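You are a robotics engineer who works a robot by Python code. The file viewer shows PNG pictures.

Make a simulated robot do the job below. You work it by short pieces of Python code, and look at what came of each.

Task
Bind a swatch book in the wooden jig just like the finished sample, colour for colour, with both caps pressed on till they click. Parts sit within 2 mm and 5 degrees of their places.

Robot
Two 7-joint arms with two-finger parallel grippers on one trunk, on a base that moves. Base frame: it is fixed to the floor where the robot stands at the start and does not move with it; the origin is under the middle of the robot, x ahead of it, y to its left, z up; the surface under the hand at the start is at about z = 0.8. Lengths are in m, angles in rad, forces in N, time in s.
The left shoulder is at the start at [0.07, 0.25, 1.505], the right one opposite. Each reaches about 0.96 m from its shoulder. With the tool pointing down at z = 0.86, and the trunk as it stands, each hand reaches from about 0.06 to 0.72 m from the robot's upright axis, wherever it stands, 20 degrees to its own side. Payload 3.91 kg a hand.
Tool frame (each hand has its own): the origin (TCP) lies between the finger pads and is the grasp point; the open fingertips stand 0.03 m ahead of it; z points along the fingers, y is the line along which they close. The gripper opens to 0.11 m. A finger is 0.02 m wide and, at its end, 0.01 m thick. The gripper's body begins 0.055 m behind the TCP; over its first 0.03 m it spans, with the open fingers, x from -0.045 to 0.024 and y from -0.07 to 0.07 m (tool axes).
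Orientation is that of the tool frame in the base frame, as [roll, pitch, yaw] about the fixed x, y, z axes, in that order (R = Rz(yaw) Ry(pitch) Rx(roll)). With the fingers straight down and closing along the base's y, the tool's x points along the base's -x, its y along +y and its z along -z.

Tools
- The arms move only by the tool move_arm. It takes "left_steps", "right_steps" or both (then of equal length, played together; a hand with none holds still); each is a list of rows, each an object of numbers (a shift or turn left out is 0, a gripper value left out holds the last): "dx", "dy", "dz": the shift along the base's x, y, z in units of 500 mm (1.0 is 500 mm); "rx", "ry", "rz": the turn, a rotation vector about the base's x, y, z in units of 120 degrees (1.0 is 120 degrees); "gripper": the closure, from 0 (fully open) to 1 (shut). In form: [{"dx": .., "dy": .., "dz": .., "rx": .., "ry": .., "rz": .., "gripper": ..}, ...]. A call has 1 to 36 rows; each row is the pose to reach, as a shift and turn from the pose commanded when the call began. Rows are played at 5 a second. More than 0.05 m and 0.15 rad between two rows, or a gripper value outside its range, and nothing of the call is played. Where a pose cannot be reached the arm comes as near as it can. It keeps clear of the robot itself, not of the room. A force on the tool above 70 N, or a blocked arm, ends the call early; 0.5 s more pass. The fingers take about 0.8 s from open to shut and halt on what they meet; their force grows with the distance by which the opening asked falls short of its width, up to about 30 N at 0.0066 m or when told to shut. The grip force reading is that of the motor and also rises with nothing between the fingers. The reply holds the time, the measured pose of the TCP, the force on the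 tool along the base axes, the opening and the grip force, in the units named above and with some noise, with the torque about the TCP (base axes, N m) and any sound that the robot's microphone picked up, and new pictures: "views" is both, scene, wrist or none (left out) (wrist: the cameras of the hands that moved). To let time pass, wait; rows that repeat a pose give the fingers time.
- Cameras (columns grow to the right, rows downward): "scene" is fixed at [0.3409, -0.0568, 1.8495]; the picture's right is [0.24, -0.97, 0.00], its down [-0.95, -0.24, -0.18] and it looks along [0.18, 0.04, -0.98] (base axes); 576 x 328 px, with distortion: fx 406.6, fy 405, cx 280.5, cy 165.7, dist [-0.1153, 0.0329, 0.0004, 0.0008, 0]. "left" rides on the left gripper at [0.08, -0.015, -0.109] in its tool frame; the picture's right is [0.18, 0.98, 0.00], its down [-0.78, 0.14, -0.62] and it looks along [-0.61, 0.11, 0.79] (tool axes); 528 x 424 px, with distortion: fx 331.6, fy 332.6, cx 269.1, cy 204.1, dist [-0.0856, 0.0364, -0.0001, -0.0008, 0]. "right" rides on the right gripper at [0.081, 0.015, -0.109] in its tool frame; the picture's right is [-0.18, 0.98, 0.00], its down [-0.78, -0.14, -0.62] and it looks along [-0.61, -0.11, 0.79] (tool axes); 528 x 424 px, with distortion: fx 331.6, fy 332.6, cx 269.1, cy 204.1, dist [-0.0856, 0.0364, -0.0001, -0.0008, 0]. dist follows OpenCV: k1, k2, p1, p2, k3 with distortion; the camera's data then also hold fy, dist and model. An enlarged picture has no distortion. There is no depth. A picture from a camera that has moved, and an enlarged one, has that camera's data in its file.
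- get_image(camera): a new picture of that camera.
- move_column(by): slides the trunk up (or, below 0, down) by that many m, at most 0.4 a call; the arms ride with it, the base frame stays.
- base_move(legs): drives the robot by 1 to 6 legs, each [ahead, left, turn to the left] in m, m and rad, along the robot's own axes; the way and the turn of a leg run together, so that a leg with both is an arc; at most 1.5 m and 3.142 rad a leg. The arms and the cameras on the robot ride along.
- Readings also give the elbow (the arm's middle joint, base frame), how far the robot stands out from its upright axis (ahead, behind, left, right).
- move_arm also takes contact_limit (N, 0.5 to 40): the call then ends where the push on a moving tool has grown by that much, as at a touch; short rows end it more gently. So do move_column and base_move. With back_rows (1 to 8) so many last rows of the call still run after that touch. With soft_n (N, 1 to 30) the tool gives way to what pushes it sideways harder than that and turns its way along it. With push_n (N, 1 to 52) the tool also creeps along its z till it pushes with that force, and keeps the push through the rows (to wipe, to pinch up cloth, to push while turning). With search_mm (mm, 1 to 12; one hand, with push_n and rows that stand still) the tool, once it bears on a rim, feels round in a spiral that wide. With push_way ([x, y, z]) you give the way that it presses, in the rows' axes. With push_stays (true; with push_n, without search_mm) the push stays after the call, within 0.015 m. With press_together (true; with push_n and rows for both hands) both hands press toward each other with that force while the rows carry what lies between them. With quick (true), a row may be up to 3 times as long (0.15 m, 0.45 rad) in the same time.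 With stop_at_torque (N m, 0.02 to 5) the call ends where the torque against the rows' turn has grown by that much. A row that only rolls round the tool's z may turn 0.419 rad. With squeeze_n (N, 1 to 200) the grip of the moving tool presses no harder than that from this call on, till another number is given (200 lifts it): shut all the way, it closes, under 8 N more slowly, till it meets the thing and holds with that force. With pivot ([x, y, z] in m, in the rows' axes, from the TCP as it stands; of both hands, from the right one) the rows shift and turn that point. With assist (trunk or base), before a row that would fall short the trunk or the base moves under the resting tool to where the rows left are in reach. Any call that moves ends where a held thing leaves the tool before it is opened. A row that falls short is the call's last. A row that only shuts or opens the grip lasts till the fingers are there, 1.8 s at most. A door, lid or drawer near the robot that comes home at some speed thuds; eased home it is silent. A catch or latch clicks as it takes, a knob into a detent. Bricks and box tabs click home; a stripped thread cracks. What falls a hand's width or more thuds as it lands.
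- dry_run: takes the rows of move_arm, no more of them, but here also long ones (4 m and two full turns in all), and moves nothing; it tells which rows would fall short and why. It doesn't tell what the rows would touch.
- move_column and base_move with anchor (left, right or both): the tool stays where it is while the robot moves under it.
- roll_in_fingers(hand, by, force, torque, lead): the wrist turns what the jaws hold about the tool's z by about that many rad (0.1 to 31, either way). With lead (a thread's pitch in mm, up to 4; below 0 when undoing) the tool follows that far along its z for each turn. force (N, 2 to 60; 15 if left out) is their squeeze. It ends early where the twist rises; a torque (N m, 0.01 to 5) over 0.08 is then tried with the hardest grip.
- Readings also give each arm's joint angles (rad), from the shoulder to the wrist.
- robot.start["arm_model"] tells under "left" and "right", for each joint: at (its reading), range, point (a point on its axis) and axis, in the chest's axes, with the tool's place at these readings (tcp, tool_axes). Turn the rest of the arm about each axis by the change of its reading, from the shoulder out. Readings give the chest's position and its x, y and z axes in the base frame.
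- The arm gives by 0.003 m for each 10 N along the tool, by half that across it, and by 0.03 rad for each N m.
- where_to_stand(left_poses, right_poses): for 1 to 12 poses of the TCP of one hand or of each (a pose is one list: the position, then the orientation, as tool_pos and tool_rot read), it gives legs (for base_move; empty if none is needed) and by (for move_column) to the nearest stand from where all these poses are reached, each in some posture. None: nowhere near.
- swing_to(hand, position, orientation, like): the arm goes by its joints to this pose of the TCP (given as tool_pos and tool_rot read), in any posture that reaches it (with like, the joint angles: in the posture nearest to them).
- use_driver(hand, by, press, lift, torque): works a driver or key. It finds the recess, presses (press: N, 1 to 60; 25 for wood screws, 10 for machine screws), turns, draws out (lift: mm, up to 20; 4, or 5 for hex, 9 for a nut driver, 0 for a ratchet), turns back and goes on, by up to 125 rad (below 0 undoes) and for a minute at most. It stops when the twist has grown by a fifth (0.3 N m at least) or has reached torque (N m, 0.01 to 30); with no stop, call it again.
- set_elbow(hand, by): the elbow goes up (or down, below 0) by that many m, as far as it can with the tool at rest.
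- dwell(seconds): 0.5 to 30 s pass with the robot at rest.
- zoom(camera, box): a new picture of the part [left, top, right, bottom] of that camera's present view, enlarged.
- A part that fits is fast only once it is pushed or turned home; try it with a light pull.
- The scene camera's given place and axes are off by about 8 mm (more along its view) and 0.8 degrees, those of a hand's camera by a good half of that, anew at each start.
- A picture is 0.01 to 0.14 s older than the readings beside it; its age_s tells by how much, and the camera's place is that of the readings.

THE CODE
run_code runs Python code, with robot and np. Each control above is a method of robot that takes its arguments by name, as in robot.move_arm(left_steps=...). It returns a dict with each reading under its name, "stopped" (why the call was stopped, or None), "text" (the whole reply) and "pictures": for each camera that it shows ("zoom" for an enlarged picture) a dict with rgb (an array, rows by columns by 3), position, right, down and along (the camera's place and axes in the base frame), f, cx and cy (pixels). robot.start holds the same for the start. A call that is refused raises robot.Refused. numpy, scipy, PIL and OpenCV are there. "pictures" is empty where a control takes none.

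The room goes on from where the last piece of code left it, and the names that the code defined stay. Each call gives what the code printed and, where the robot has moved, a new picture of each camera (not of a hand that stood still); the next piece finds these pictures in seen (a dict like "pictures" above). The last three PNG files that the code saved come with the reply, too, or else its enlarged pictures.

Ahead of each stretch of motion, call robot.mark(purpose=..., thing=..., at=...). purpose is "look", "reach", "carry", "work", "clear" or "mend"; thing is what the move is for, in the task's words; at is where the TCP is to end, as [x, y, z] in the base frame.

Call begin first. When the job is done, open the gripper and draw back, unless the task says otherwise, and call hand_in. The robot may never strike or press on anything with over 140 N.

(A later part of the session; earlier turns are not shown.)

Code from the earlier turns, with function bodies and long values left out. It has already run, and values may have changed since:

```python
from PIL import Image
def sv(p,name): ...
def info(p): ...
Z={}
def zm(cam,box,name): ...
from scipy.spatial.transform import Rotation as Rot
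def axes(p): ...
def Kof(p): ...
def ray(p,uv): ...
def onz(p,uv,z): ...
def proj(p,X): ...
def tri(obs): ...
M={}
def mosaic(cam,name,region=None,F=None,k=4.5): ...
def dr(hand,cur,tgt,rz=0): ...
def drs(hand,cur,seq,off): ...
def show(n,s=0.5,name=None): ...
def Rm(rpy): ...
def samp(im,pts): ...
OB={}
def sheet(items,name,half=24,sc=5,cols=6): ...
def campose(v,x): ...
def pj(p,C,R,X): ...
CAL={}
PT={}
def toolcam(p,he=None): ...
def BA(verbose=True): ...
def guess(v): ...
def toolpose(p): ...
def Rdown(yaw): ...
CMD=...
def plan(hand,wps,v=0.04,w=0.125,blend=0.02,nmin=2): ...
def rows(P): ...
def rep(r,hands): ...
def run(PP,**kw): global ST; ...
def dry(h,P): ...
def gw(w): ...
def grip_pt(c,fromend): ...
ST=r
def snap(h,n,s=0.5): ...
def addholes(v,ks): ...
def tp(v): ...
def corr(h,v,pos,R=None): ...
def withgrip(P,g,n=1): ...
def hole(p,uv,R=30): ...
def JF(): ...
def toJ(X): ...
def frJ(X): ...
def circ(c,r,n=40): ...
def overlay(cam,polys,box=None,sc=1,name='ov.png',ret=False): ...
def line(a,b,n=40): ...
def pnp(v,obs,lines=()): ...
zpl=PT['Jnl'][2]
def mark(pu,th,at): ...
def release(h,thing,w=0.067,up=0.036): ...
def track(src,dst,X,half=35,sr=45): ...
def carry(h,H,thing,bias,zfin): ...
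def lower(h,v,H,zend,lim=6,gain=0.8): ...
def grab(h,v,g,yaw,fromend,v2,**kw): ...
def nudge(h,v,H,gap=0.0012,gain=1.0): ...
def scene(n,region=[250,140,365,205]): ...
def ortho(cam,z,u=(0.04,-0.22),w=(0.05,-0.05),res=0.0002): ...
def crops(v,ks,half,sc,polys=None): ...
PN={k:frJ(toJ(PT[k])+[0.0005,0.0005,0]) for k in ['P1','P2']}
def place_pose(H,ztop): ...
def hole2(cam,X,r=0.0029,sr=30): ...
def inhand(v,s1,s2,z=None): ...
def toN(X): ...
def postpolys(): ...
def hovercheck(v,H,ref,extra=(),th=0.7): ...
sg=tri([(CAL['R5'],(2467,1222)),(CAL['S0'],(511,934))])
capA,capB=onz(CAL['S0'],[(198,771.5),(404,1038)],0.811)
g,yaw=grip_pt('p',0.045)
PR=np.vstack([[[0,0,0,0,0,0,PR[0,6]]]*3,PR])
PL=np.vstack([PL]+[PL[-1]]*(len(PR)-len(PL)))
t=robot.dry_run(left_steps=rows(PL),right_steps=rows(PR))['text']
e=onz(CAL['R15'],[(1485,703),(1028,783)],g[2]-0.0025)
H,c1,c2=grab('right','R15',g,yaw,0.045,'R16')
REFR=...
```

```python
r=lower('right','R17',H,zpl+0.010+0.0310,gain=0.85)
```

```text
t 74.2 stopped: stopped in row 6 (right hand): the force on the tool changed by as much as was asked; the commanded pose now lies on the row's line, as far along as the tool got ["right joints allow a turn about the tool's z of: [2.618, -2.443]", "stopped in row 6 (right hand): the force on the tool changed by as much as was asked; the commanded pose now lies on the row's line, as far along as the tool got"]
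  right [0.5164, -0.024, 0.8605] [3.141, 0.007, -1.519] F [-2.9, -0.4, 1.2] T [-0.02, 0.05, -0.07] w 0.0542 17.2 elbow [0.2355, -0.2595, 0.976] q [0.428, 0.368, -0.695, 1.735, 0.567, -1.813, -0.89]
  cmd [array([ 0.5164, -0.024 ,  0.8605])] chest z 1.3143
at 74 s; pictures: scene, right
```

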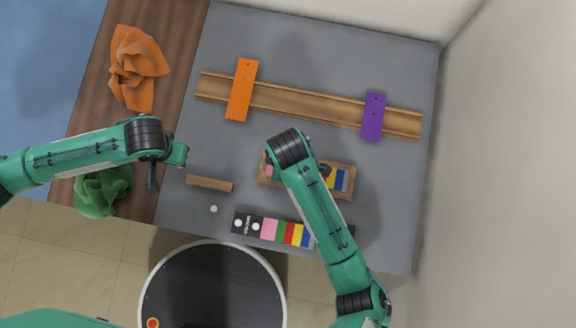

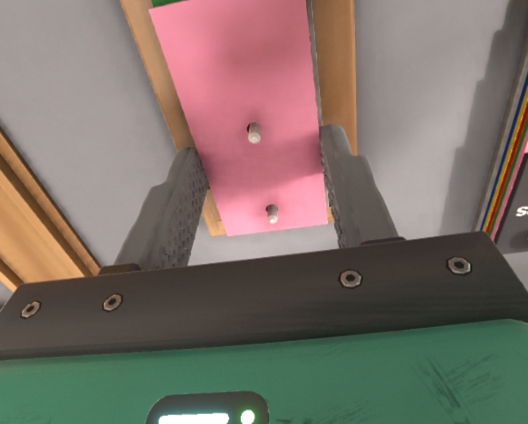

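```python
AM=robot.start['arm_model']
def fk(h,q):
    m=AM[h];R=np.eye(3);t=np.zeros(3);A=[];O=[]
    for i in range(7):
        a=R@np.array(m['axis'][i]);a/=np.linalg.norm(a);o=R@np.array(m['point'][i])+t;A.append(a);O.append(o)
        Ri=Rot.from_rotvec(a*(q[i]-m['at'][i])).as_matrix();R=Ri@R;t=Ri@(t-o)+o
    p=R@np.array(m['tcp'])+t
    J=np.array([np.r_[np.cross(a,p-o),a] for a,o in zip(A,O)]).T
    return p,R@np.array(m['tool_axes']).T,J,O[3]
def sim(h,q,legs):
    q=np.array(q,float);ch=np.array(ST['chest position']);lim=np.array(AM[h]['range'])
    for d,yaw in legs:
        mn=9
        for i in range(60):
            p,R,J,e=fk(h,q);v=np.r_[np.array(d),0,0,np.radians(yaw)]/60;dq=np.linalg.pinv(J)@v
            bad=(q+dq<lim[:,0])|(q+dq>lim[:,1])
            if bad.any():J=J*~bad;dq=np.linalg.pinv(J)@v
            q+=dq;mn=min(mn,e[1]+ch[1])
        print(' q',q.round(2),'elbow',(fk(h,q)[3]+ch).round(3),'min y',round(mn,3))
    return q
sim('right',[0.436,0.394,-0.656,1.796,0.588,-1.881,-0.894],[((0.084,-0.238,0.002),-83)]);print('real [0.435,0.433,-0.115,1.471,0.466,-1.862,-0.11]')
sim('left',[0.642,-0.218,-0.929,1.274,0.398,-1.817,2.601],[((-0.055,0.276,0.014),-90)]);print('real [0.677, 0.569, -1.1, 1.955, 0.857, -1.733, 1.187]')
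q=ST['right_joint angles']
for up in [0,0.1,0.19]:
    print(up);sim('right',q,[((0,0,0.03-up),0),((-0.128,-0.176,0),0),((0,0,-0.05),0)])
W=dict(Z['w1'],**{k:CAL['S0'][k] for k in ['position','right','down','along']})
print('floor/skirting',onz(W,[(110,186),(89,322)],0.0),'skirting top',onz(W,[(118,188),(99,322)],0.08))
W=dict(Z['w2'],**{k:CAL['S0'][k] for k in ['position','right','down','along']})
print('table corner',onz(W,(246,114),0.801),'room corner line',onz(W,[(255,120),(360,3)],0.801))
```

```text
q [ 0.44  0.43 -0.12  1.47  0.45 -1.87 -0.11] elbow [ 0.238 -0.293  0.993] min y -0.293
real [0.435,0.433,-0.115,1.471,0.466,-1.862,-0.11]
 q [ 0.67  0.57 -1.09  1.96  0.87 -1.74  1.18] elbow [0.289 0.572 1.05 ] min y 0.27
real [0.677, 0.569, -1.1, 1.955, 0.857, -1.733, 1.187]
0
 q [ 0.45  0.37 -0.68  1.78  0.59 -1.88 -0.87] elbow [ 0.245 -0.261  0.983] min y -0.261
 q [ 0.02  0.83 -0.38  2.15  0.78 -1.72 -0.95] elbow [ 0.089 -0.419  1.04 ] min y -0.416
 q [-0.02  0.8  -0.43  2.06  0.71 -1.62 -0.99] elbow [ 0.079 -0.409  1.03 ] min y -0.419
0.1
 q [ 0.38  0.35 -0.73  1.6   0.52 -1.65 -0.93] elbow [ 0.222 -0.254  0.969] min y -0.26
 q [-0.    0.8  -0.53  1.95  0.67 -1.48 -0.99] elbow [ 0.082 -0.409  1.03 ] min y -0.407
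 q [-0.01  0.75 -0.57  1.83  0.62 -1.39 -1.03] elbow [ 0.079 -0.394  1.015] min y -0.409
0.19
 q [ 0.36  0.3  -0.77  1.36  0.47 -1.43 -0.99] elbow [ 0.214 -0.235  0.959] min y -0.26
 q [ 0.01  0.73 -0.63  1.72  0.6  -1.29 -1.04] elbow [ 0.085 -0.386  1.009] min y -0.384
 q [ 0.02  0.67 -0.66  1.57  0.57 -1.19 -1.09] elbow [ 0.088 -0.366  0.994] min y -0.386
floor/skirting [[ 0.3005 -0.4183  0.    ]
 [-0.0024 -0.4336  0.    ]] skirting top [[ 0.3021 -0.4205  0.08  ]
 [ 0.0174 -0.4379  0.08  ]]
table corner [ 0.9805 -0.3716  0.801 ] room corner line [[ 0.975  -0.3845  0.801 ]
 [ 1.1773 -0.4944  0.801 ]]
at 74 s; pictures: none, as the robot has not moved
```

```python
def tuck(h,q,by):
    q=np.array(q,float);z0=fk(h,q)[3][2];lim=np.array(AM[h]['range'])
    for i in range(400):
        p,R,J,e=fk(h,q)
        if e[2]<=z0+by:break
        n=np.linalg.svd(J)[2][-1]*0.005
        if fk(h,q+n)[3][2]>e[2]:n=-n
        if fk(h,q+n)[3][2]>e[2] or ((q+n<lim[:,0])|(q+n>lim[:,1])).any():break
        q+=n
    print('tuck',by,'got',round(fk(h,q)[3][2]-z0,3),q.round(2),(fk(h,q)[3]+ST['chest position']).round(3));return q
for up in [0,0.06,0.12]:
    print('trunk up',up)
    q1=sim('right',q,[((0,0,0.025-up),0)])
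    for by in [-0.025,-0.04]:
        sim('right',tuck('right',q1,by),[((-0.128,-0.176,-0.01),0),((0,0,-0.035),0),((0,0,0.04),0),((0.128,0.182,0.01),0)])
```

```text
trunk up 0
 q [ 0.45  0.37 -0.68  1.78  0.59 -1.87 -0.87] elbow [ 0.244 -0.261  0.982] min y -0.261
tuck -0.025 got -0.025 [ 0.36  0.25 -0.52  1.78  0.42 -1.95 -1.02] [ 0.221 -0.217  0.957]
 q [-0.08  0.62 -0.2   2.13  0.61 -1.83 -1.14] elbow [ 0.06  -0.358  0.987] min y -0.356
 q [-0.1   0.61 -0.23  2.06  0.57 -1.75 -1.17] elbow [ 0.051 -0.353  0.984] min y -0.358
 q [-0.07  0.62 -0.2   2.14  0.62 -1.85 -1.14] elbow [ 0.061 -0.359  0.987] min y -0.359
 q [ 0.37  0.24 -0.54  1.78  0.42 -1.96 -1.01] elbow [ 0.225 -0.213  0.958] min y -0.359
tuck -0.04 got -0.04 [ 0.31  0.14 -0.4   1.78  0.27 -1.99 -1.16] [ 0.203 -0.175  0.942]
 q [-0.11  0.45 -0.08  2.13  0.47 -1.93 -1.31] elbow [ 0.047 -0.3    0.953] min y -0.298
 q [-0.14  0.44 -0.1   2.06  0.44 -1.84 -1.33] elbow [ 0.037 -0.297  0.953] min y -0.3
 q [-0.1   0.45 -0.07  2.14  0.48 -1.94 -1.31] elbow [ 0.049 -0.3    0.954] min y -0.3
 q [ 0.33  0.16 -0.45  1.78  0.31 -2.   -1.11] elbow [ 0.212 -0.184  0.946] min y -0.3
trunk up 0.06
 q [ 0.4   0.36 -0.71  1.67  0.54 -1.73 -0.91] elbow [ 0.228 -0.258  0.973] min y -0.26
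tuck -0.025 got -0.025 [ 0.31  0.24 -0.54  1.67  0.37 -1.8  -1.06] [ 0.202 -0.213  0.948]
 q [-0.11  0.61 -0.26  2.01  0.56 -1.68 -1.17] elbow [ 0.048 -0.353  0.984] min y -0.351
 q [-0.12  0.59 -0.29  1.93  0.52 -1.6  -1.2 ] elbow [ 0.044 -0.346  0.979] min y -0.353
 q [-0.11  0.61 -0.26  2.02  0.56 -1.69 -1.17] elbow [ 0.049 -0.354  0.984] min y -0.354
 q [ 0.32  0.23 -0.55  1.68  0.37 -1.82 -1.05] elbow [ 0.205 -0.21   0.949] min y -0.354
tuck -0.04 got -0.04 [ 0.24  0.11 -0.38  1.67  0.2  -1.85 -1.22] [ 0.18  -0.164  0.933]
 q [-0.15  0.41 -0.09  2.01  0.4  -1.78 -1.37] elbow [ 0.03  -0.285  0.948] min y -0.284
 q [-0.17  0.4  -0.11  1.93  0.38 -1.69 -1.39] elbow [ 0.024 -0.28   0.947] min y -0.285
 q [-0.15  0.41 -0.09  2.02  0.4  -1.79 -1.37] elbow [ 0.03  -0.286  0.948] min y -0.286
 q [ 0.25  0.1  -0.39  1.68  0.2  -1.87 -1.21] elbow [ 0.183 -0.161  0.934] min y -0.286
trunk up 0.12
 q [ 0.37  0.34 -0.74  1.54  0.5  -1.59 -0.95] elbow [ 0.218 -0.25   0.966] min y -0.26
tuck -0.025 got -0.025 [ 0.27  0.21 -0.53  1.54  0.32 -1.66 -1.11] [ 0.187 -0.201  0.94 ]
 q [-0.13  0.56 -0.3   1.87  0.49 -1.55 -1.22] elbow [ 0.041 -0.337  0.974] min y -0.335
 q [-0.13  0.54 -0.32  1.78  0.47 -1.47 -1.25] elbow [ 0.041 -0.328  0.969] min y -0.337
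 q [-0.13  0.57 -0.29  1.88  0.5  -1.56 -1.22] elbow [ 0.041 -0.338  0.975] min y -0.338
 q [ 0.27  0.2  -0.53  1.55  0.31 -1.68 -1.1 ] elbow [ 0.19  -0.198  0.941] min y -0.338
tuck -0.04 got -0.04 [ 0.19  0.02 -0.28  1.54  0.07 -1.71 -1.34] [ 0.159 -0.129  0.926]
 q [-0.18  0.28 -0.04  1.87  0.28 -1.66 -1.5 ] elbow [ 0.017 -0.24   0.933] min y -0.238
 q [-0.18  0.27 -0.05  1.77  0.26 -1.57 -1.52] elbow [ 0.016 -0.235  0.932] min y -0.24
 q [-0.18  0.29 -0.04  1.88  0.28 -1.67 -1.5 ] elbow [ 0.017 -0.241  0.933] min y -0.241
 q [ 0.19  0.01 -0.3   1.55  0.07 -1.72 -1.33] elbow [ 0.16  -0.126  0.926] min y -0.241
at 74 s; pictures: none, as the robot has not moved
```

```python
CMD['right'][0]=np.array([0.516,-0.024,0.859])
release('right','pink strip',up=0.026)
K1,K2=onz(CAL['S0'],[(1111.4,1179.2),(1216.4,1199.8)],0.813)
PT['k1'],PT['k2']=K1,K2
g,yaw=grip_pt('k',0.0375);print(g,yaw)
mark('reach','cover',g+[0,0,0.026])
r=robot.set_elbow(hand='right',by=-0.035);ST=r;rep(r,['right']);print(r['stands out'])
sim('right',r['right_joint angles'],[((-0.128,-0.176,-0.01),0),((0,0,-0.035),0)])
```

```text
t 75.7 stopped: None ["right joints allow a turn about the tool's z of: [4.189, -2.443]"]
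  right [0.5171, -0.024, 0.8866] [3.141, 0.007, -1.519] F [-0.2, -0.2, 0.0] T [-0.02, -0.01, 0.01] w 0.067 0.0 elbow [0.2414, -0.2589, 0.981] q [0.452, 0.37, -0.682, 1.777, 0.592, -1.873, -0.873]
  cmd [array([ 0.516, -0.024,  0.885])] chest z 1.3144
[ 0.3874 -0.2001  0.813 ] 92.7607768941156
t 76.6 stopped: None []
  right [0.5164, -0.0231, 0.8873] [3.136, 0.01, -1.519] F [-1.1, -0.5, -0.6] T [0.03, 0.02, 0.02] w 0.067 0.1 elbow [0.2123, -0.195, 0.9474] q [0.335, 0.195, -0.461, 1.775, 0.356, -1.976, -1.086]
[0.579, 0.29, 0.532, 0.39]
 q [-0.09  0.53 -0.13  2.13  0.55 -1.89 -1.23] elbow [ 0.053 -0.329  0.969] min y -0.327
 q [-0.12  0.52 -0.16  2.06  0.51 -1.8  -1.25] elbow [ 0.044 -0.325  0.967] min y -0.329
at 77 s; pictures: scene, right
```

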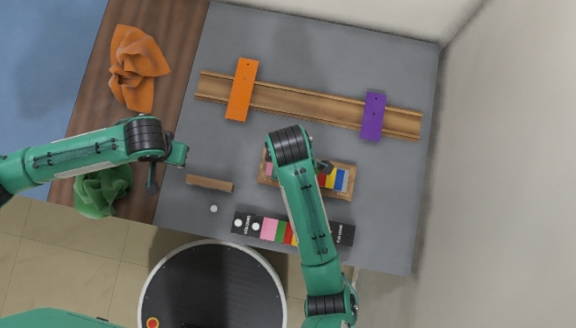

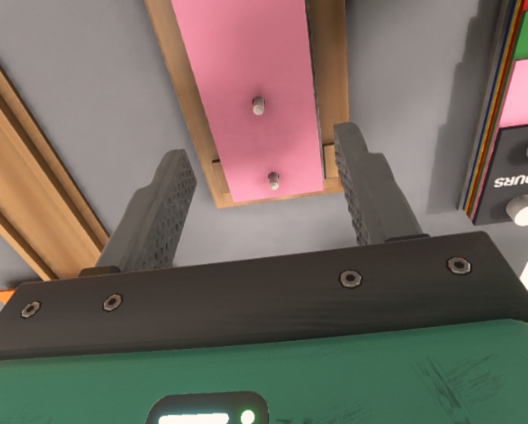

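```python
snap('right','R18',0.5)
P=plan('right',[([g[0]+0.008,g[1]+0.011,0.878],yaw,None),([g[0],g[1],0.867],yaw,None)])
dry('right',P)
r=run({'right':P});print(r['stands out']);snap('right','R19',0.5)
```

```text
8 rows; every row is in reach
t 78.3 stopped: stopped in row 7 (right hand): the arm was blocked (forearm on something outside); the commanded pose is now the measured one ["right joints allow a turn about the tool's z of: [4.363, -2.269]", 'the right forearm leant on something, up to 55 N', 'stops so far: 1', 'stopped in row 7 (right hand): the arm was blocked (forearm on something outside); the commanded pose is now the measured one']
  right [0.4182, -0.1564, 0.8803] [-3.138, 0.002, -1.518] F [0.4, -0.2, 0.7] T [0.01, 0.01, 0.0] w 0.067 0.0 elbow [0.1144, -0.3612, 0.9943] q [0.096, 0.644, -0.417, 2.075, 0.648, -1.817, -0.99]
  cmd [array([ 0.4182, -0.1564,  0.8803])] chest z 1.3143
[0.517, 0.29, 0.531, 0.568]
at 78 s; pictures: scene, right, R18s.png, R19s.png
```

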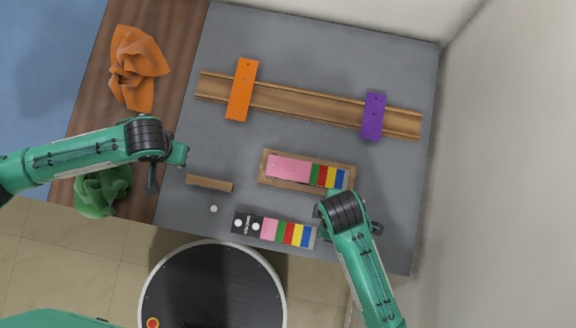

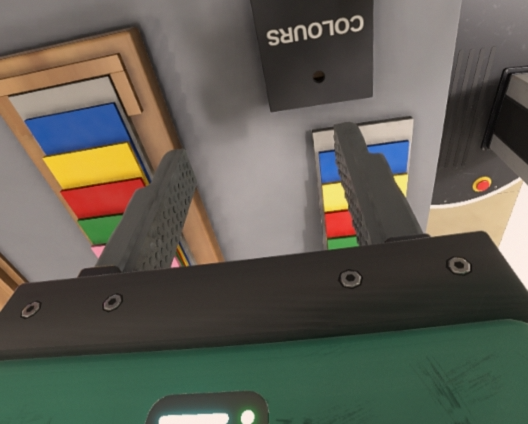

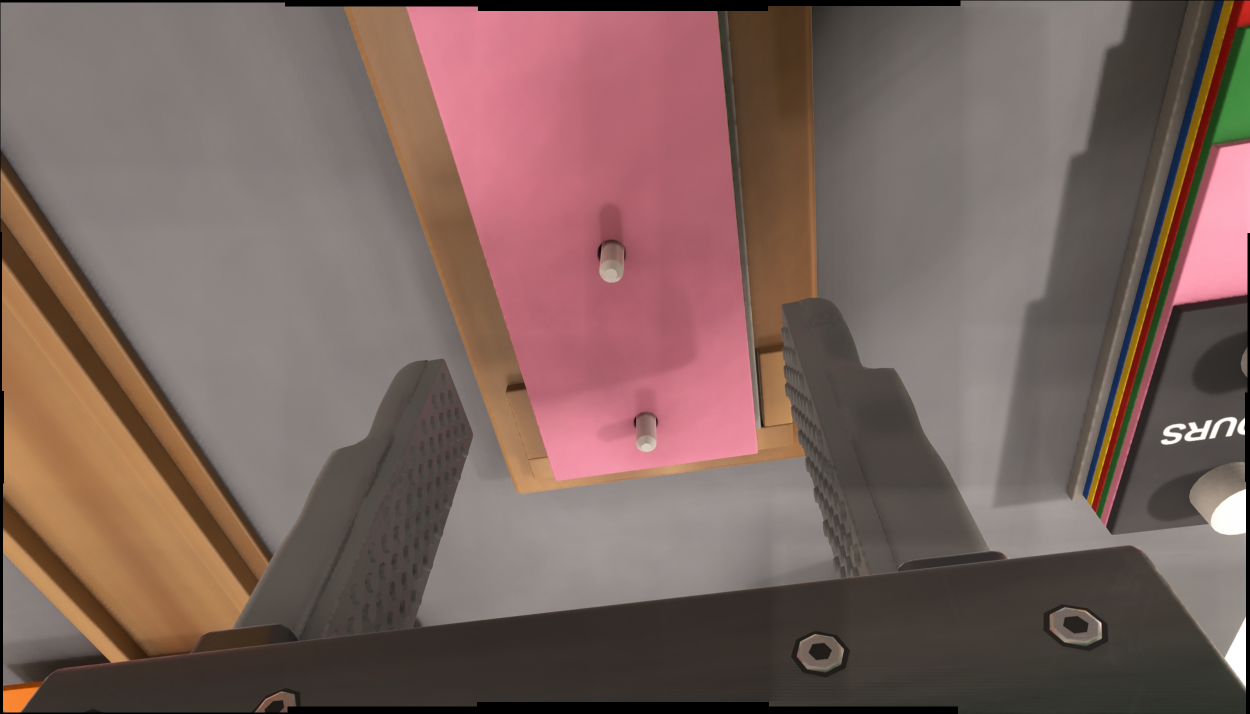

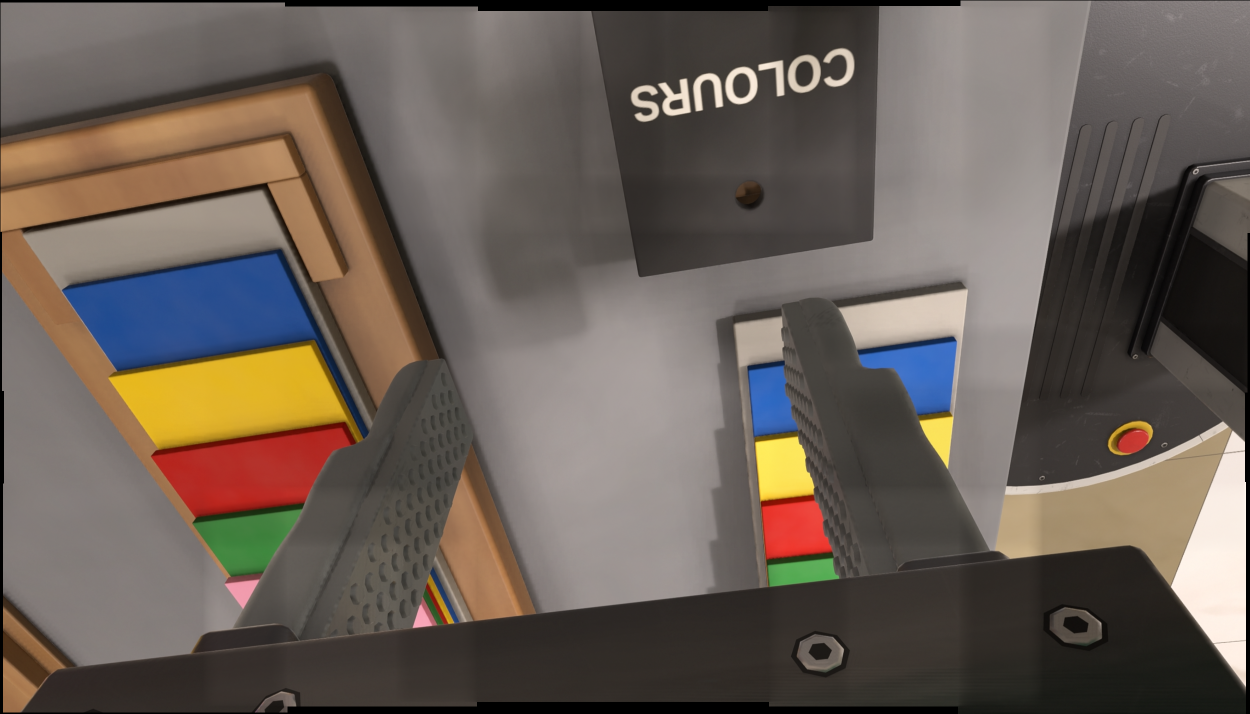

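```python
print('first reach, begun with joint 6 at its limit');sim('right',[0.176,0.251,-0.171,1.89,0.304,-2.005,0.262],[((0.264,0.185,-0.019),2.5)]);print(' real [0.944,-0.145,-0.342,0.578,0.19,-1.513,0.267]')
print('blue carry');sim('right',[0.97,-0.159,-0.333,0.445,0.195,-1.412,0.239],[((0,0,0.04),0),((-0.163,-0.062,0.007),90.5)]);print(' real [0.569,0.267,-0.641,1.527,0.546,-1.834,-0.998]')
print('jig to yellow');sim('right',[0.422,0.353,-0.644,1.792,0.553,-1.897,-0.901],[((0.245,-0.1126,0),-90.5),((0,0,-0.022),0)]);print(' real [0.883,0.106,-0.26,0.714,0.265,-1.569,0.044]')
print('yellow carry');sim('right',[0.888,0.099,-0.26,0.635,0.264,-1.497,0.028],[((0,0,0.05),0),((-0.245,0.116,0),90.5),((0,0,-0.018),0)]);print(' real [0.41,0.337,-0.648,1.763,0.525,-1.869,-0.92]')
print('lift');sim('right',[0.391,0.347,-0.663,1.723,0.52,-1.806,-0.927],[((0,0,0.038),0)]);print(' real [0.422,0.353,-0.644,1.792,0.553,-1.897,-0.901]')
print('this move');sim('right',[0.335,0.195,-0.461,1.775,0.356,-1.976,-1.086],[((-0.098,-0.133,-0.007),0)]);print(' real',ST['right_joint angles'])
q=ST['right_joint angles']
for by in [-0.03,-0.045]:
    q1=tuck('right',q,by);sim('right',q1,[((0,0,-0.15),0),((-0.031,-0.044,-0.04),0)])
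for sh in [0.1,0.15,0.2]:
    print('base left',sh);sim('right',q,[((-0.031,-0.044-sh,-0.04),0)]);sim('right',q,[((-0.031,-0.044-sh,-0.19),0)])
```

```text
first reach, begun with joint 6 at its limit
 q [ 0.94 -0.14 -0.35  0.59  0.19 -1.51  0.26] elbow [ 0.393 -0.064  1.098] min y -0.224
 real [0.944,-0.145,-0.342,0.578,0.19,-1.513,0.267]
blue carry
 q [ 0.94 -0.14 -0.33  0.62  0.19 -1.55  0.26] elbow [ 0.394 -0.066  1.099] min y -0.066
 q [ 0.57  0.27 -0.64  1.53  0.55 -1.85 -1.01] elbow [ 0.287 -0.221  0.996] min y -0.219
 real [0.569,0.267,-0.641,1.527,0.546,-1.834,-0.998]
jig to yellow
 q [ 0.88  0.11 -0.25  0.78  0.26 -1.63  0.05] elbow [ 0.382 -0.168  1.076] min y -0.255
 q [ 0.88  0.11 -0.25  0.72  0.26 -1.58  0.04] elbow [ 0.382 -0.165  1.076] min y -0.168
 real [0.883,0.106,-0.26,0.714,0.265,-1.569,0.044]
yellow carry
 q [ 0.88  0.12 -0.25  0.79  0.27 -1.64  0.05] elbow [ 0.383 -0.17   1.078] min y -0.17
 q [ 0.43  0.35 -0.64  1.8   0.57 -1.91 -0.9 ] elbow [ 0.236 -0.253  0.976] min y -0.252
 q [ 0.41  0.35 -0.65  1.77  0.55 -1.87 -0.91] elbow [ 0.231 -0.254  0.973] min y -0.254
 real [0.41,0.337,-0.648,1.763,0.525,-1.869,-0.92]
lift
 q [ 0.42  0.35 -0.64  1.79  0.55 -1.9  -0.91] elbow [ 0.235 -0.253  0.975] min y -0.253
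 real [0.422,0.353,-0.644,1.792,0.553,-1.897,-0.901]
this move
 q [ 0.03  0.46 -0.24  2.07  0.49 -1.94 -1.18] elbow [ 0.093 -0.3    0.954] min y -0.299
 real [0.096, 0.644, -0.417, 2.075, 0.648, -1.817, -0.99]
tuck -0.03 got -0.03 [ 0.04  0.51 -0.28  2.07  0.53 -1.9  -1.13] [ 0.096 -0.317  0.963]
 q [-0.04  0.45 -0.37  1.74  0.41 -1.53 -1.22] elbow [ 0.07  -0.297  0.952] min y -0.317
 q [-0.13  0.51 -0.33  1.69  0.44 -1.39 -1.27] elbow [ 0.038 -0.317  0.963] min y -0.317
tuck -0.045 got -0.045 [ 0.01  0.42 -0.21  2.07  0.45 -1.95 -1.22] [ 0.088 -0.288  0.948]
 q [-0.06  0.38 -0.29  1.74  0.34 -1.56 -1.29] elbow [ 0.06  -0.271  0.941] min y -0.288
 q [-0.15  0.43 -0.24  1.69  0.38 -1.42 -1.35] elbow [ 0.028 -0.292  0.951] min y -0.292
base left 0.1
 q [-0.18  0.88 -0.17  1.97  0.8  -1.53 -1.21] elbow [ 0.037 -0.435  1.059] min y -0.434
 q [-0.12  0.74 -0.35  1.61  0.66 -1.24 -1.32] elbow [ 0.046 -0.392  1.014] min y -0.393
base left 0.15
 q [-0.24  0.94 -0.08  1.9   0.87 -1.47 -1.31] elbow [ 0.027 -0.45   1.079] min y -0.449
 q [-0.14  0.78 -0.3   1.54  0.74 -1.2  -1.42] elbow [ 0.043 -0.406  1.027] min y -0.407
base left 0.2
 q [-0.28  0.98 -0.    1.82  0.94 -1.42 -1.41] elbow [ 0.021 -0.461  1.096] min y -0.46
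 q [-0.14  0.82 -0.25  1.46  0.81 -1.16 -1.53] elbow [ 0.044 -0.418  1.039] min y -0.418
at 78 s; pictures: none, as the robot has not moved
```

```python
def nullv(h,q):
    p,R,J,e=fk(h,q);n=np.linalg.svd(J)[2][-1]
    return n if fk(h,np.array(q)+0.01*n)[3][2]>e[2] else -n
hist={'right':[[0.944,-0.145,-0.342,0.578,0.19,-1.513,0.267],[0.569,0.267,-0.641,1.527,0.546,-1.834,-0.998],[0.414,0.346,-0.651,1.765,0.538,-1.868,-0.92],[0.422,0.353,-0.644,1.792,0.553,-1.897,-0.901],[0.883,0.106,-0.26,0.714,0.265,-1.569,0.044],[0.41,0.337,-0.648,1.763,0.525,-1.869,-0.92],[0.419,0.346,-0.637,1.785,0.546,-1.895,-0.908],[0.843,0.323,-0.161,0.73,0.339,-1.564,-0.182],[0.412,0.396,-0.651,1.782,0.579,-1.852,-0.899],[0.436,0.394,-0.656,1.796,0.588,-1.881,-0.894],[0.435,0.433,-0.115,1.471,0.466,-1.862,-0.11],[0.766,0.03,-0.318,0.937,0.239,-1.67,0.194],[0.433,0.368,-0.689,1.763,0.569,-1.848,-0.871],[0.452,0.37,-0.682,1.777,0.592,-1.873,-0.873],[0.335,0.195,-0.461,1.775,0.356,-1.976,-1.086],ST['right_joint angles']],
'left':[[0.915,0.148,-0.934,0.949,0.761,-1.538,0.639],[0.634,-0.213,-0.955,1.239,0.396,-1.772,2.615],[0.642,-0.218,-0.929,1.274,0.398,-1.817,2.601],[0.677,0.569,-1.1,1.955,0.857,-1.733,1.187]]}
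for h in hist:print(h,[round(float(nullv(h,q)@(np.array(q)-AM[h]['at'])),3) for q in hist[h]])
sim('right',hist['right'][-3],[((-0.098,-0.133,-0.007),0)])
def relax(h,q):
    q=np.array(q,float)
    for i in range(600):n=nullv(h,q);q-=0.01*n*(n@(q-AM[h]['at']))
    print('   nearest to start posture',q.round(2),(fk(h,q)[3]+ST['chest position']).round(3));return q
q=ST['right_joint angles'];q1=tuck('right',q,-0.04)
for up in [0,0.07,0.15]:
  for dy in [0,-90]:
    print('trunk up',up,'turn',dy);relax('right',sim('right',q1,[((0,0,-up),0),((-0.031,-0.044,-0.013),dy)]))
```

```text
right [0.038, 0.029, -0.021, -0.015, 0.019, -0.04, -0.031, -0.011, 0.05, 0.056, 0.027, 0.047, 0.076, 0.085, -0.5, -0.083]
left [-0.018, 0.312, 0.294, 0.248]
 q [ 0.14  0.71 -0.49  2.07  0.71 -1.77 -0.93] elbow [ 0.126 -0.382  1.012] min y -0.381
tuck -0.04 got -0.04 [ 0.02  0.45 -0.24  2.07  0.48 -1.93 -1.18] [ 0.091 -0.298  0.953]
trunk up 0 turn 0
 q [ 0.02  0.45 -0.24  2.07  0.48 -1.93 -1.18] elbow [ 0.091 -0.298  0.953] min y -0.298
 q [-0.11  0.53 -0.14  2.11  0.53 -1.86 -1.24] elbow [ 0.045 -0.327  0.968] min y -0.327
   nearest to start posture [-0.03  0.78 -0.36  2.11  0.71 -1.7  -1.01] [ 0.073 -0.404  1.024]
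trunk up 0 turn -90
 q [ 0.02  0.45 -0.24  2.07  0.48 -1.93 -1.18] elbow [ 0.091 -0.298  0.953] min y -0.298
 q [-0.12  0.13  0.12  2.11  0.15 -2.01 -0.09] elbow [ 0.039 -0.184  0.919] min y -0.298
   nearest to start posture [-0.13  0.36 -0.03  2.11  0.38 -1.94  0.17] [ 0.037 -0.27   0.941]
trunk up 0.07 turn 0
 q [-0.03  0.44 -0.28  1.94  0.42 -1.75 -1.22] elbow [ 0.071 -0.293  0.95 ] min y -0.298
 q [-0.15  0.51 -0.2   1.96  0.47 -1.67 -1.27] elbow [ 0.031 -0.321  0.965] min y -0.321
   nearest to start posture [-0.05  0.75 -0.44  1.96  0.63 -1.53 -1.04] [ 0.066 -0.395  1.016]
trunk up 0.07 turn -90
 q [-0.03  0.44 -0.28  1.94  0.42 -1.75 -1.22] elbow [ 0.071 -0.293  0.95 ] min y -0.298
 q [-0.16  0.04  0.16  1.96  0.06 -1.82 -0.19] elbow [ 0.021 -0.148  0.917] min y -0.293
   nearest to start posture [-0.17  0.36 -0.07  1.96  0.34 -1.75  0.15] [ 0.02  -0.266  0.941]
trunk up 0.15 turn 0
 q [-0.05  0.41 -0.32  1.74  0.37 -1.55 -1.26] elbow [ 0.063 -0.28   0.944] min y -0.298
 q [-0.15  0.48 -0.26  1.76  0.42 -1.48 -1.31] elbow [ 0.029 -0.308  0.958] min y -0.307
   nearest to start posture [-0.05  0.69 -0.53  1.76  0.57 -1.36 -1.08] [ 0.067 -0.376  1.   ]
trunk up 0.15 turn -90
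 q [-0.05  0.41 -0.32  1.74  0.37 -1.55 -1.26] elbow [ 0.063 -0.28   0.944] min y -0.298
 q [-0.17  0.03  0.16  1.76  0.05 -1.6  -0.2 ] elbow [ 0.015 -0.144  0.918] min y -0.28
   nearest to start posture [-0.18  0.34 -0.12  1.76  0.3  -1.54  0.12] [ 0.016 -0.258  0.939]
at 78 s; pictures: none, as the robot has not moved
```

```python
CAL['R19']=guess('R19')
print('cover hole 1',tri([(CAL['R19'],(1498,386)),(CAL['S0'],(1111.4,1179.2))]))
c=CMD['right'][0];tgt=np.array([g[0],g[1],0.866])
mark('mend','cover',tgt)
r=run({'right':plan('right',[(c+0.15*(tgt-c),55,gw(0.088))])});print(r['stands out'])
```

```text
cover hole 1 (array([ 0.3859, -0.1771,  0.817 ]), array([0.0002, 0.0002]))
t 81.1 stopped: None ["right joints allow a turn about the tool's z of: [3.665, -2.967]", 'the right forearm leant on something, up to 5 N', 'stops so far: 1']
  right [0.4139, -0.1614, 0.8796] [3.14, 0.001, -2.182] F [0.2, 0.5, -1.3] T [0.0, -0.02, 0.0] w 0.0878 0.1 elbow [0.1052, -0.3566, 0.9915] q [0.068, 0.627, -0.38, 2.079, 0.628, -1.831, -0.356]
  cmd [array([ 0.4136, -0.1629,  0.8782])] chest z 1.3146
[0.517, 0.29, 0.53, 0.563]
at 81 s; pictures: scene, right
```

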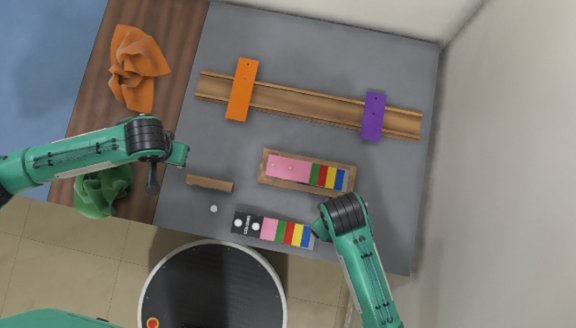

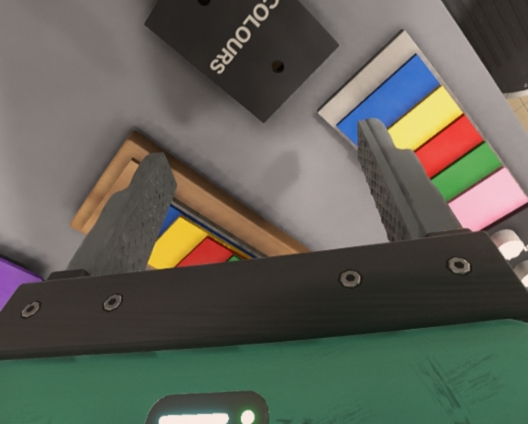

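```python
r=robot.set_elbow(hand='right',by=-0.05);ST=r;rep(r,['right']);print(r['stands out'])
assert r['stands out'][3]<0.51
r=robot.move_column(by=0.10);ST=r;rep(r,['left','right']);print(r['stands out'])
for h in CMD:CMD[h][0]=CMD[h][0]+[0,0,0.10]
```

```text
t 82.1 stopped: None ['stops so far: 1']
  right [0.4135, -0.1606, 0.8798] [3.138, 0.003, -2.182] F [-0.2, 0.4, -1.0] T [0.02, -0.01, 0.01] w 0.0878 0.1 elbow [0.0781, -0.2683, 0.941] q [-0.016, 0.365, -0.155, 2.079, 0.393, -1.97, -0.625]
[0.517, 0.29, 0.531, 0.463]
t 83.9 stopped: None ['stops so far: 1']
  left [0.4613, 0.2444, 1.0063] [3.141, 0.002, -3.098] F [-0.5, 0.3, 0.6] T [-0.02, 0.0, 0.03] w 0.0377 0.0 elbow [0.2906, 0.5733, 1.1525] q [0.679, 0.567, -1.101, 1.948, 0.857, -1.728, 1.183]
  right [0.4136, -0.1629, 0.9775] [3.14, -0.001, -2.182] F [-0.1, 0.5, 0.3] T [0.01, 0.01, 0.0] w 0.0878 0.0 elbow [0.0787, -0.2677, 1.0418] q [-0.016, 0.361, -0.152, 2.077, 0.386, -1.974, -0.632]
[0.517, 0.29, 0.53, 0.462]
at 84 s; pictures: scene, right, left
```

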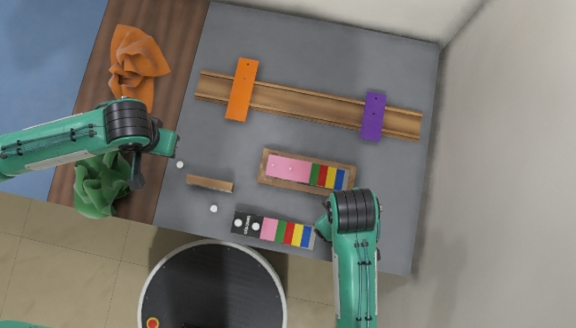

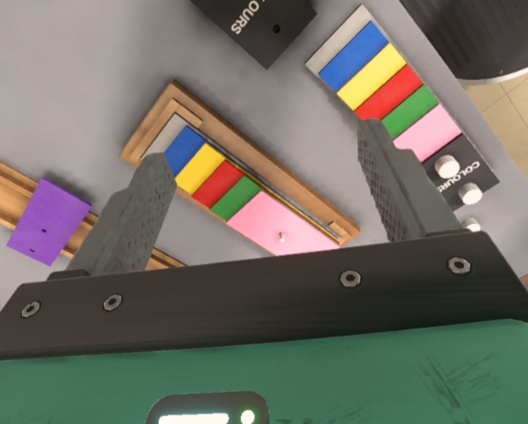

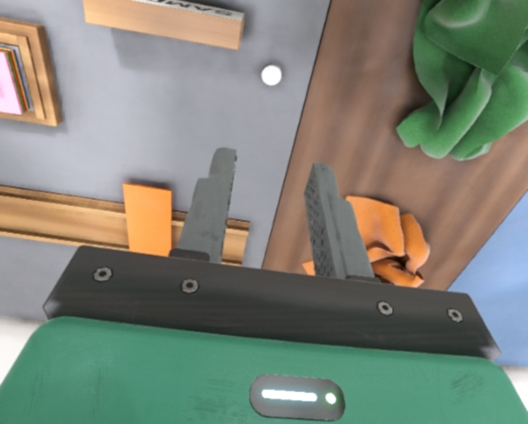

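```python
snap('left','L9',0);snap('right','R20',0.3)
mark('reach','cover',g+[0,0,0.03])
c=CMD['right'][0];q=ST['right_joint angles']
sim('right',q,[((0,0,-0.06),-22)])
G0=CMD['right'][2]
r=run({'right':np.array([[0,0,-0.06*s,0,0,np.radians(-22)*s,G0] for s in (0.33,0.7,1.0)])});print(r['stands out'])
```

```text
q [-0.08  0.24 -0.09  1.96  0.24 -1.85 -0.39] elbow [ 0.055 -0.224  1.028] min y -0.267
t 85.0 stopped: None ["right joints allow a turn about the tool's z of: [1.396, -3.316]", 'stops so far: 1']
  right [0.4126, -0.1615, 0.9185] [-3.137, -0.004, -2.563] F [-0.5, -0.7, 0.4] T [0.0, -0.04, -0.01] w 0.0878 0.0 elbow [0.0575, -0.2274, 1.0277] q [-0.079, 0.251, -0.103, 1.96, 0.244, -1.843, -0.386]
  cmd [array([ 0.4136, -0.1629,  0.9182])] chest z 1.4167
[0.517, 0.29, 0.53, 0.414]
at 85 s; pictures: scene, right, R20s.png
```

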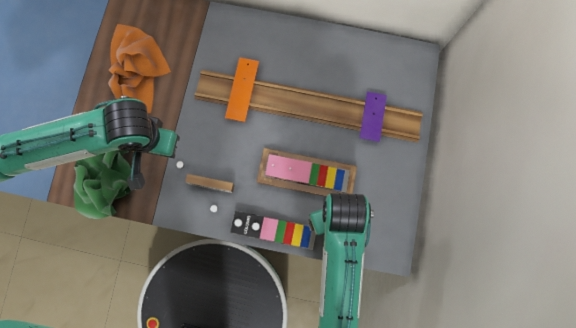

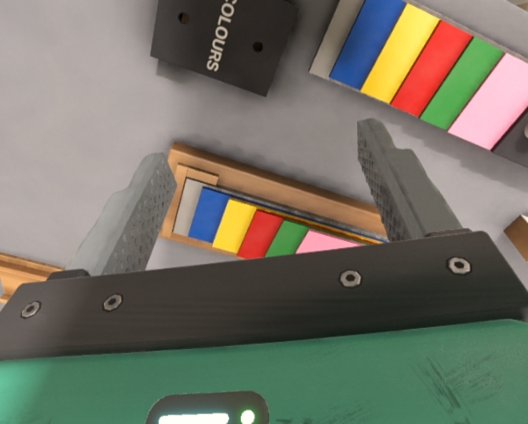

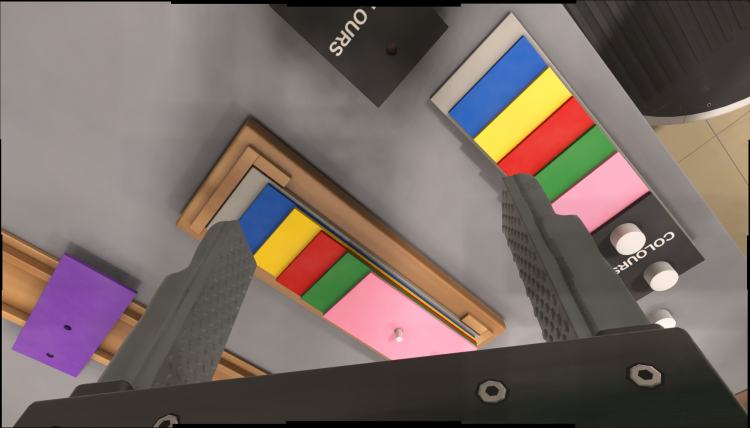

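```python
snap('right','R21',0)
c=CMD['right'][0];tgt=np.array([0.387,-0.1996,0.868])
sim('right',ST['right_joint angles'],[(tgt-c,-30)])
P=plan('right',[(tgt,2.7,None)]);dry('right',P)
r=run({'right':P});print(r['stands out']);snap('right','R22',0.5)
```

```text
q [-0.18  0.14  0.07  1.89  0.14 -1.72 -0.08] elbow [ 0.015 -0.183  1.024] min y -0.225
7 rows; every row is in reach
t 86.7 stopped: None ["right joints allow a turn about the tool's z of: [1.047, -3.84]", 'stops so far: 1']
  right [0.3882, -0.1974, 0.8691] [-3.141, -0.001, -3.092] F [0.8, -1.0, -0.8] T [-0.05, 0.0, 0.02] w 0.0878 0.1 elbow [0.0175, -0.1793, 1.0225] q [-0.173, 0.127, 0.084, 1.892, 0.14, -1.726, -0.089]
  cmd [array([ 0.387 , -0.1996,  0.868 ])] chest z 1.4167
[0.517, 0.29, 0.53, 0.379]
at 87 s; pictures: scene, right, R22s.png
```

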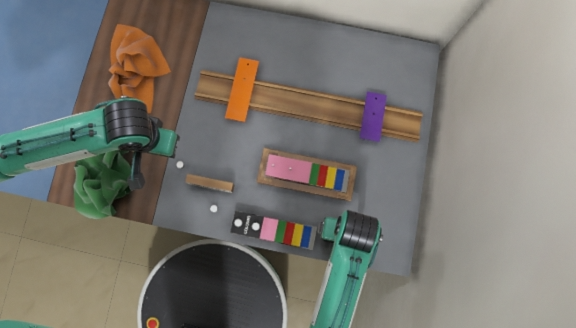

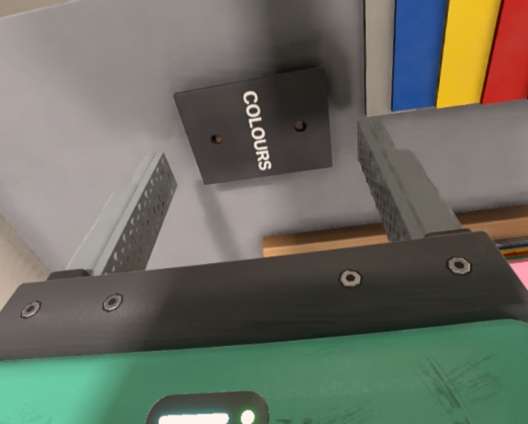

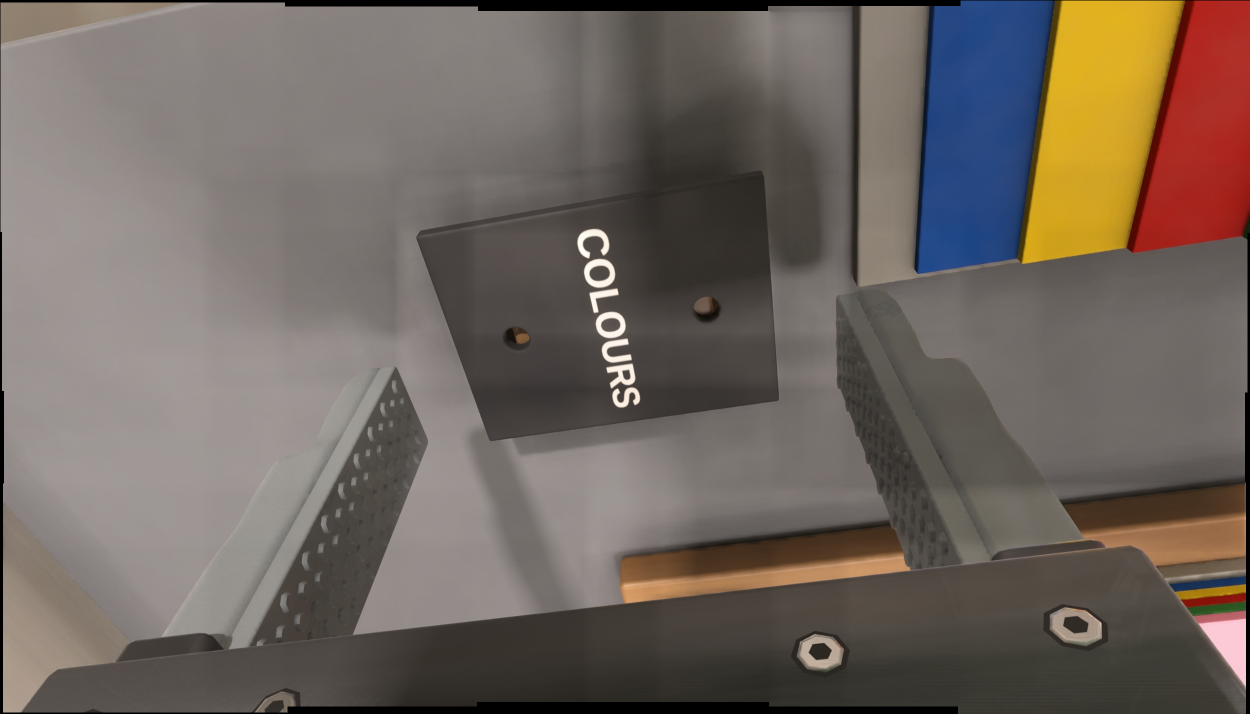

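```python
for v in ['R20','R21','R22']:CAL[v]=guess(v)
K1,K2=onz(CAL['S0'],[(1111.4,1179.2),(1216.4,1199.8)],0.816)
ob={}
for v in ['R21','R22']:
    for k,X in [('k1',K1),('k2',K2)]:ob[v,k]=hole2(CAL[v],X,r=0.0033,sr=22);print(v,k,ob[v,k])
for k,s in [('k1',(1111.4,1179.2)),('k2',(1216.4,1199.8))]:print(tri([(CAL[v],ob[v,k][0]) for v in ['R21','R22']]+[(CAL['S0'],s)]))
tc=toolcam(M['R22']);pts=[ob['R22','k1'][0],ob['R22','k2'][0],(1557,801),(983,880),(833,476),(1527,355)]
for z in [0.052,0.053,0.054,0.055]:
    X=onz(tc,pts,z);print(z,[np.linalg.norm(X[a]-X[b]).round(4) for a,b in [(0,1),(2,3),(4,5),(3,4),(2,5)]],X[:2].mean(0),X[2:].mean(0))
tp('R22')
sheet([('R22',str(i),u) for i,u in enumerate(pts)],'sh.png',half=40,sc=3)
```

```text
R21 k1 (array([1219.6552,  252.0193]), (0.36, 0.96))
R21 k2 (array([875.1021, 111.7989]), (0.37, 0.95))
R22 k1 (array([1413.0665,  619.3009]), (0.49, 0.97))
R22 k2 (array([1032.7114,  676.8971]), (0.46, 0.95))
(array([ 0.3865, -0.1777,  0.8128]), array([0.0007, 0.0007, 0.0002]))
(array([ 0.3885, -0.2228,  0.8125]), array([0.0008, 0.001 , 0.0003]))
0.052 [np.float64(0.0443), np.float64(0.0731), np.float64(0.0735), np.float64(0.0533), np.float64(0.0535)] [ 0.0006 -0.0023  0.052 ] [ 0.0004 -0.0022  0.052 ]
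0.053 [np.float64(0.0446), np.float64(0.0735), np.float64(0.0739), np.float64(0.0537), np.float64(0.0538)] [ 0.0001 -0.0024  0.053 ] [-0.     -0.0023  0.053 ]
0.054 [np.float64(0.0449), np.float64(0.074), np.float64(0.0744), np.float64(0.054), np.float64(0.0542)] [-0.0004 -0.0026  0.054 ] [-0.0005 -0.0025  0.054 ]
0.055 [np.float64(0.0452), np.float64(0.0745), np.float64(0.0749), np.float64(0.0543), np.float64(0.0545)] [-0.0008 -0.0027  0.055 ] [-0.001  -0.0026  0.055 ]
R22 tool [ 0.3859 -0.1981  0.8687] rpy deg [-0.12  0.13  2.79]
at 87 s; pictures: sh.png
```

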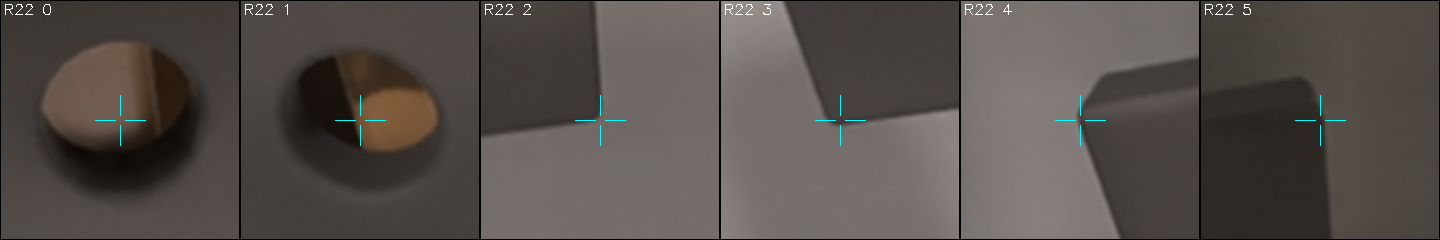

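```python
p,R=toolpose(CAL['R22']);X=p+onz(tc,pts,0.0548)@R.T;d=X[0]-X[1];yaw=np.degrees(np.arctan2(d[1],d[0]))-90;g=X[:2].mean(0);print(g,yaw)
pos,Rc=corr('right','R22',g+[0,0,0.0255],yaw)
r=run({'right':withgrip(plan('right',[(pos,Rc,None)],v=0.015),1.0)});print(r['stands out'])
snap('right','R23',0.4)
tc=toolcam(M['R23']);cs=[hole2(tc,np.array([0,s*0.0225,0.0255]),r=0.0032,sr=25) for s in (1,-1)];print(cs)
for z in [0.025,0.026,0.027]:X=onz(tc,[c[0] for c in cs],z);print(X.round(4).tolist(),np.linalg.norm(X[0]-X[1]))
sheet([('R23',str(i),u[0]) for i,u in enumerate(cs)],'sh.png',half=50,sc=3,cols=2)
```

```text
[ 0.3866 -0.2009  0.8139] 2.1245343804831975
t 88.6 stopped: None ["right joints allow a turn about the tool's z of: [1.047, -3.84]", 'stops so far: 1']
  right [0.3881, -0.2029, 0.8397] [3.141, -0.001, -3.109] F [0.2, -1.1, -0.6] T [0.0, -0.01, -0.05] w 0.0742 12.9 elbow [0.0163, -0.1795, 1.0214] q [-0.176, 0.124, 0.089, 1.815, 0.138, -1.646, -0.089]
  cmd [array([ 0.3878, -0.2024,  0.8387])] chest z 1.4167
[0.517, 0.29, 0.53, 0.381]
[(array([1456.2051,  742.0715]), (0.45, 1.0)), (array([1017.7791,  803.8789]), (0.47, 0.96))]
[[-0.0003, 0.0223, 0.025], [0.0002, -0.0224, 0.025]] 0.04474904512853553
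[[-0.0009, 0.0224, 0.026], [-0.0004, -0.0227, 0.026]] 0.04509550329092404
[[-0.0015, 0.0224, 0.027], [-0.0009, -0.0231, 0.027]] 0.045441961453312536
at 89 s; pictures: scene, right, R23s.png, sh.png
```

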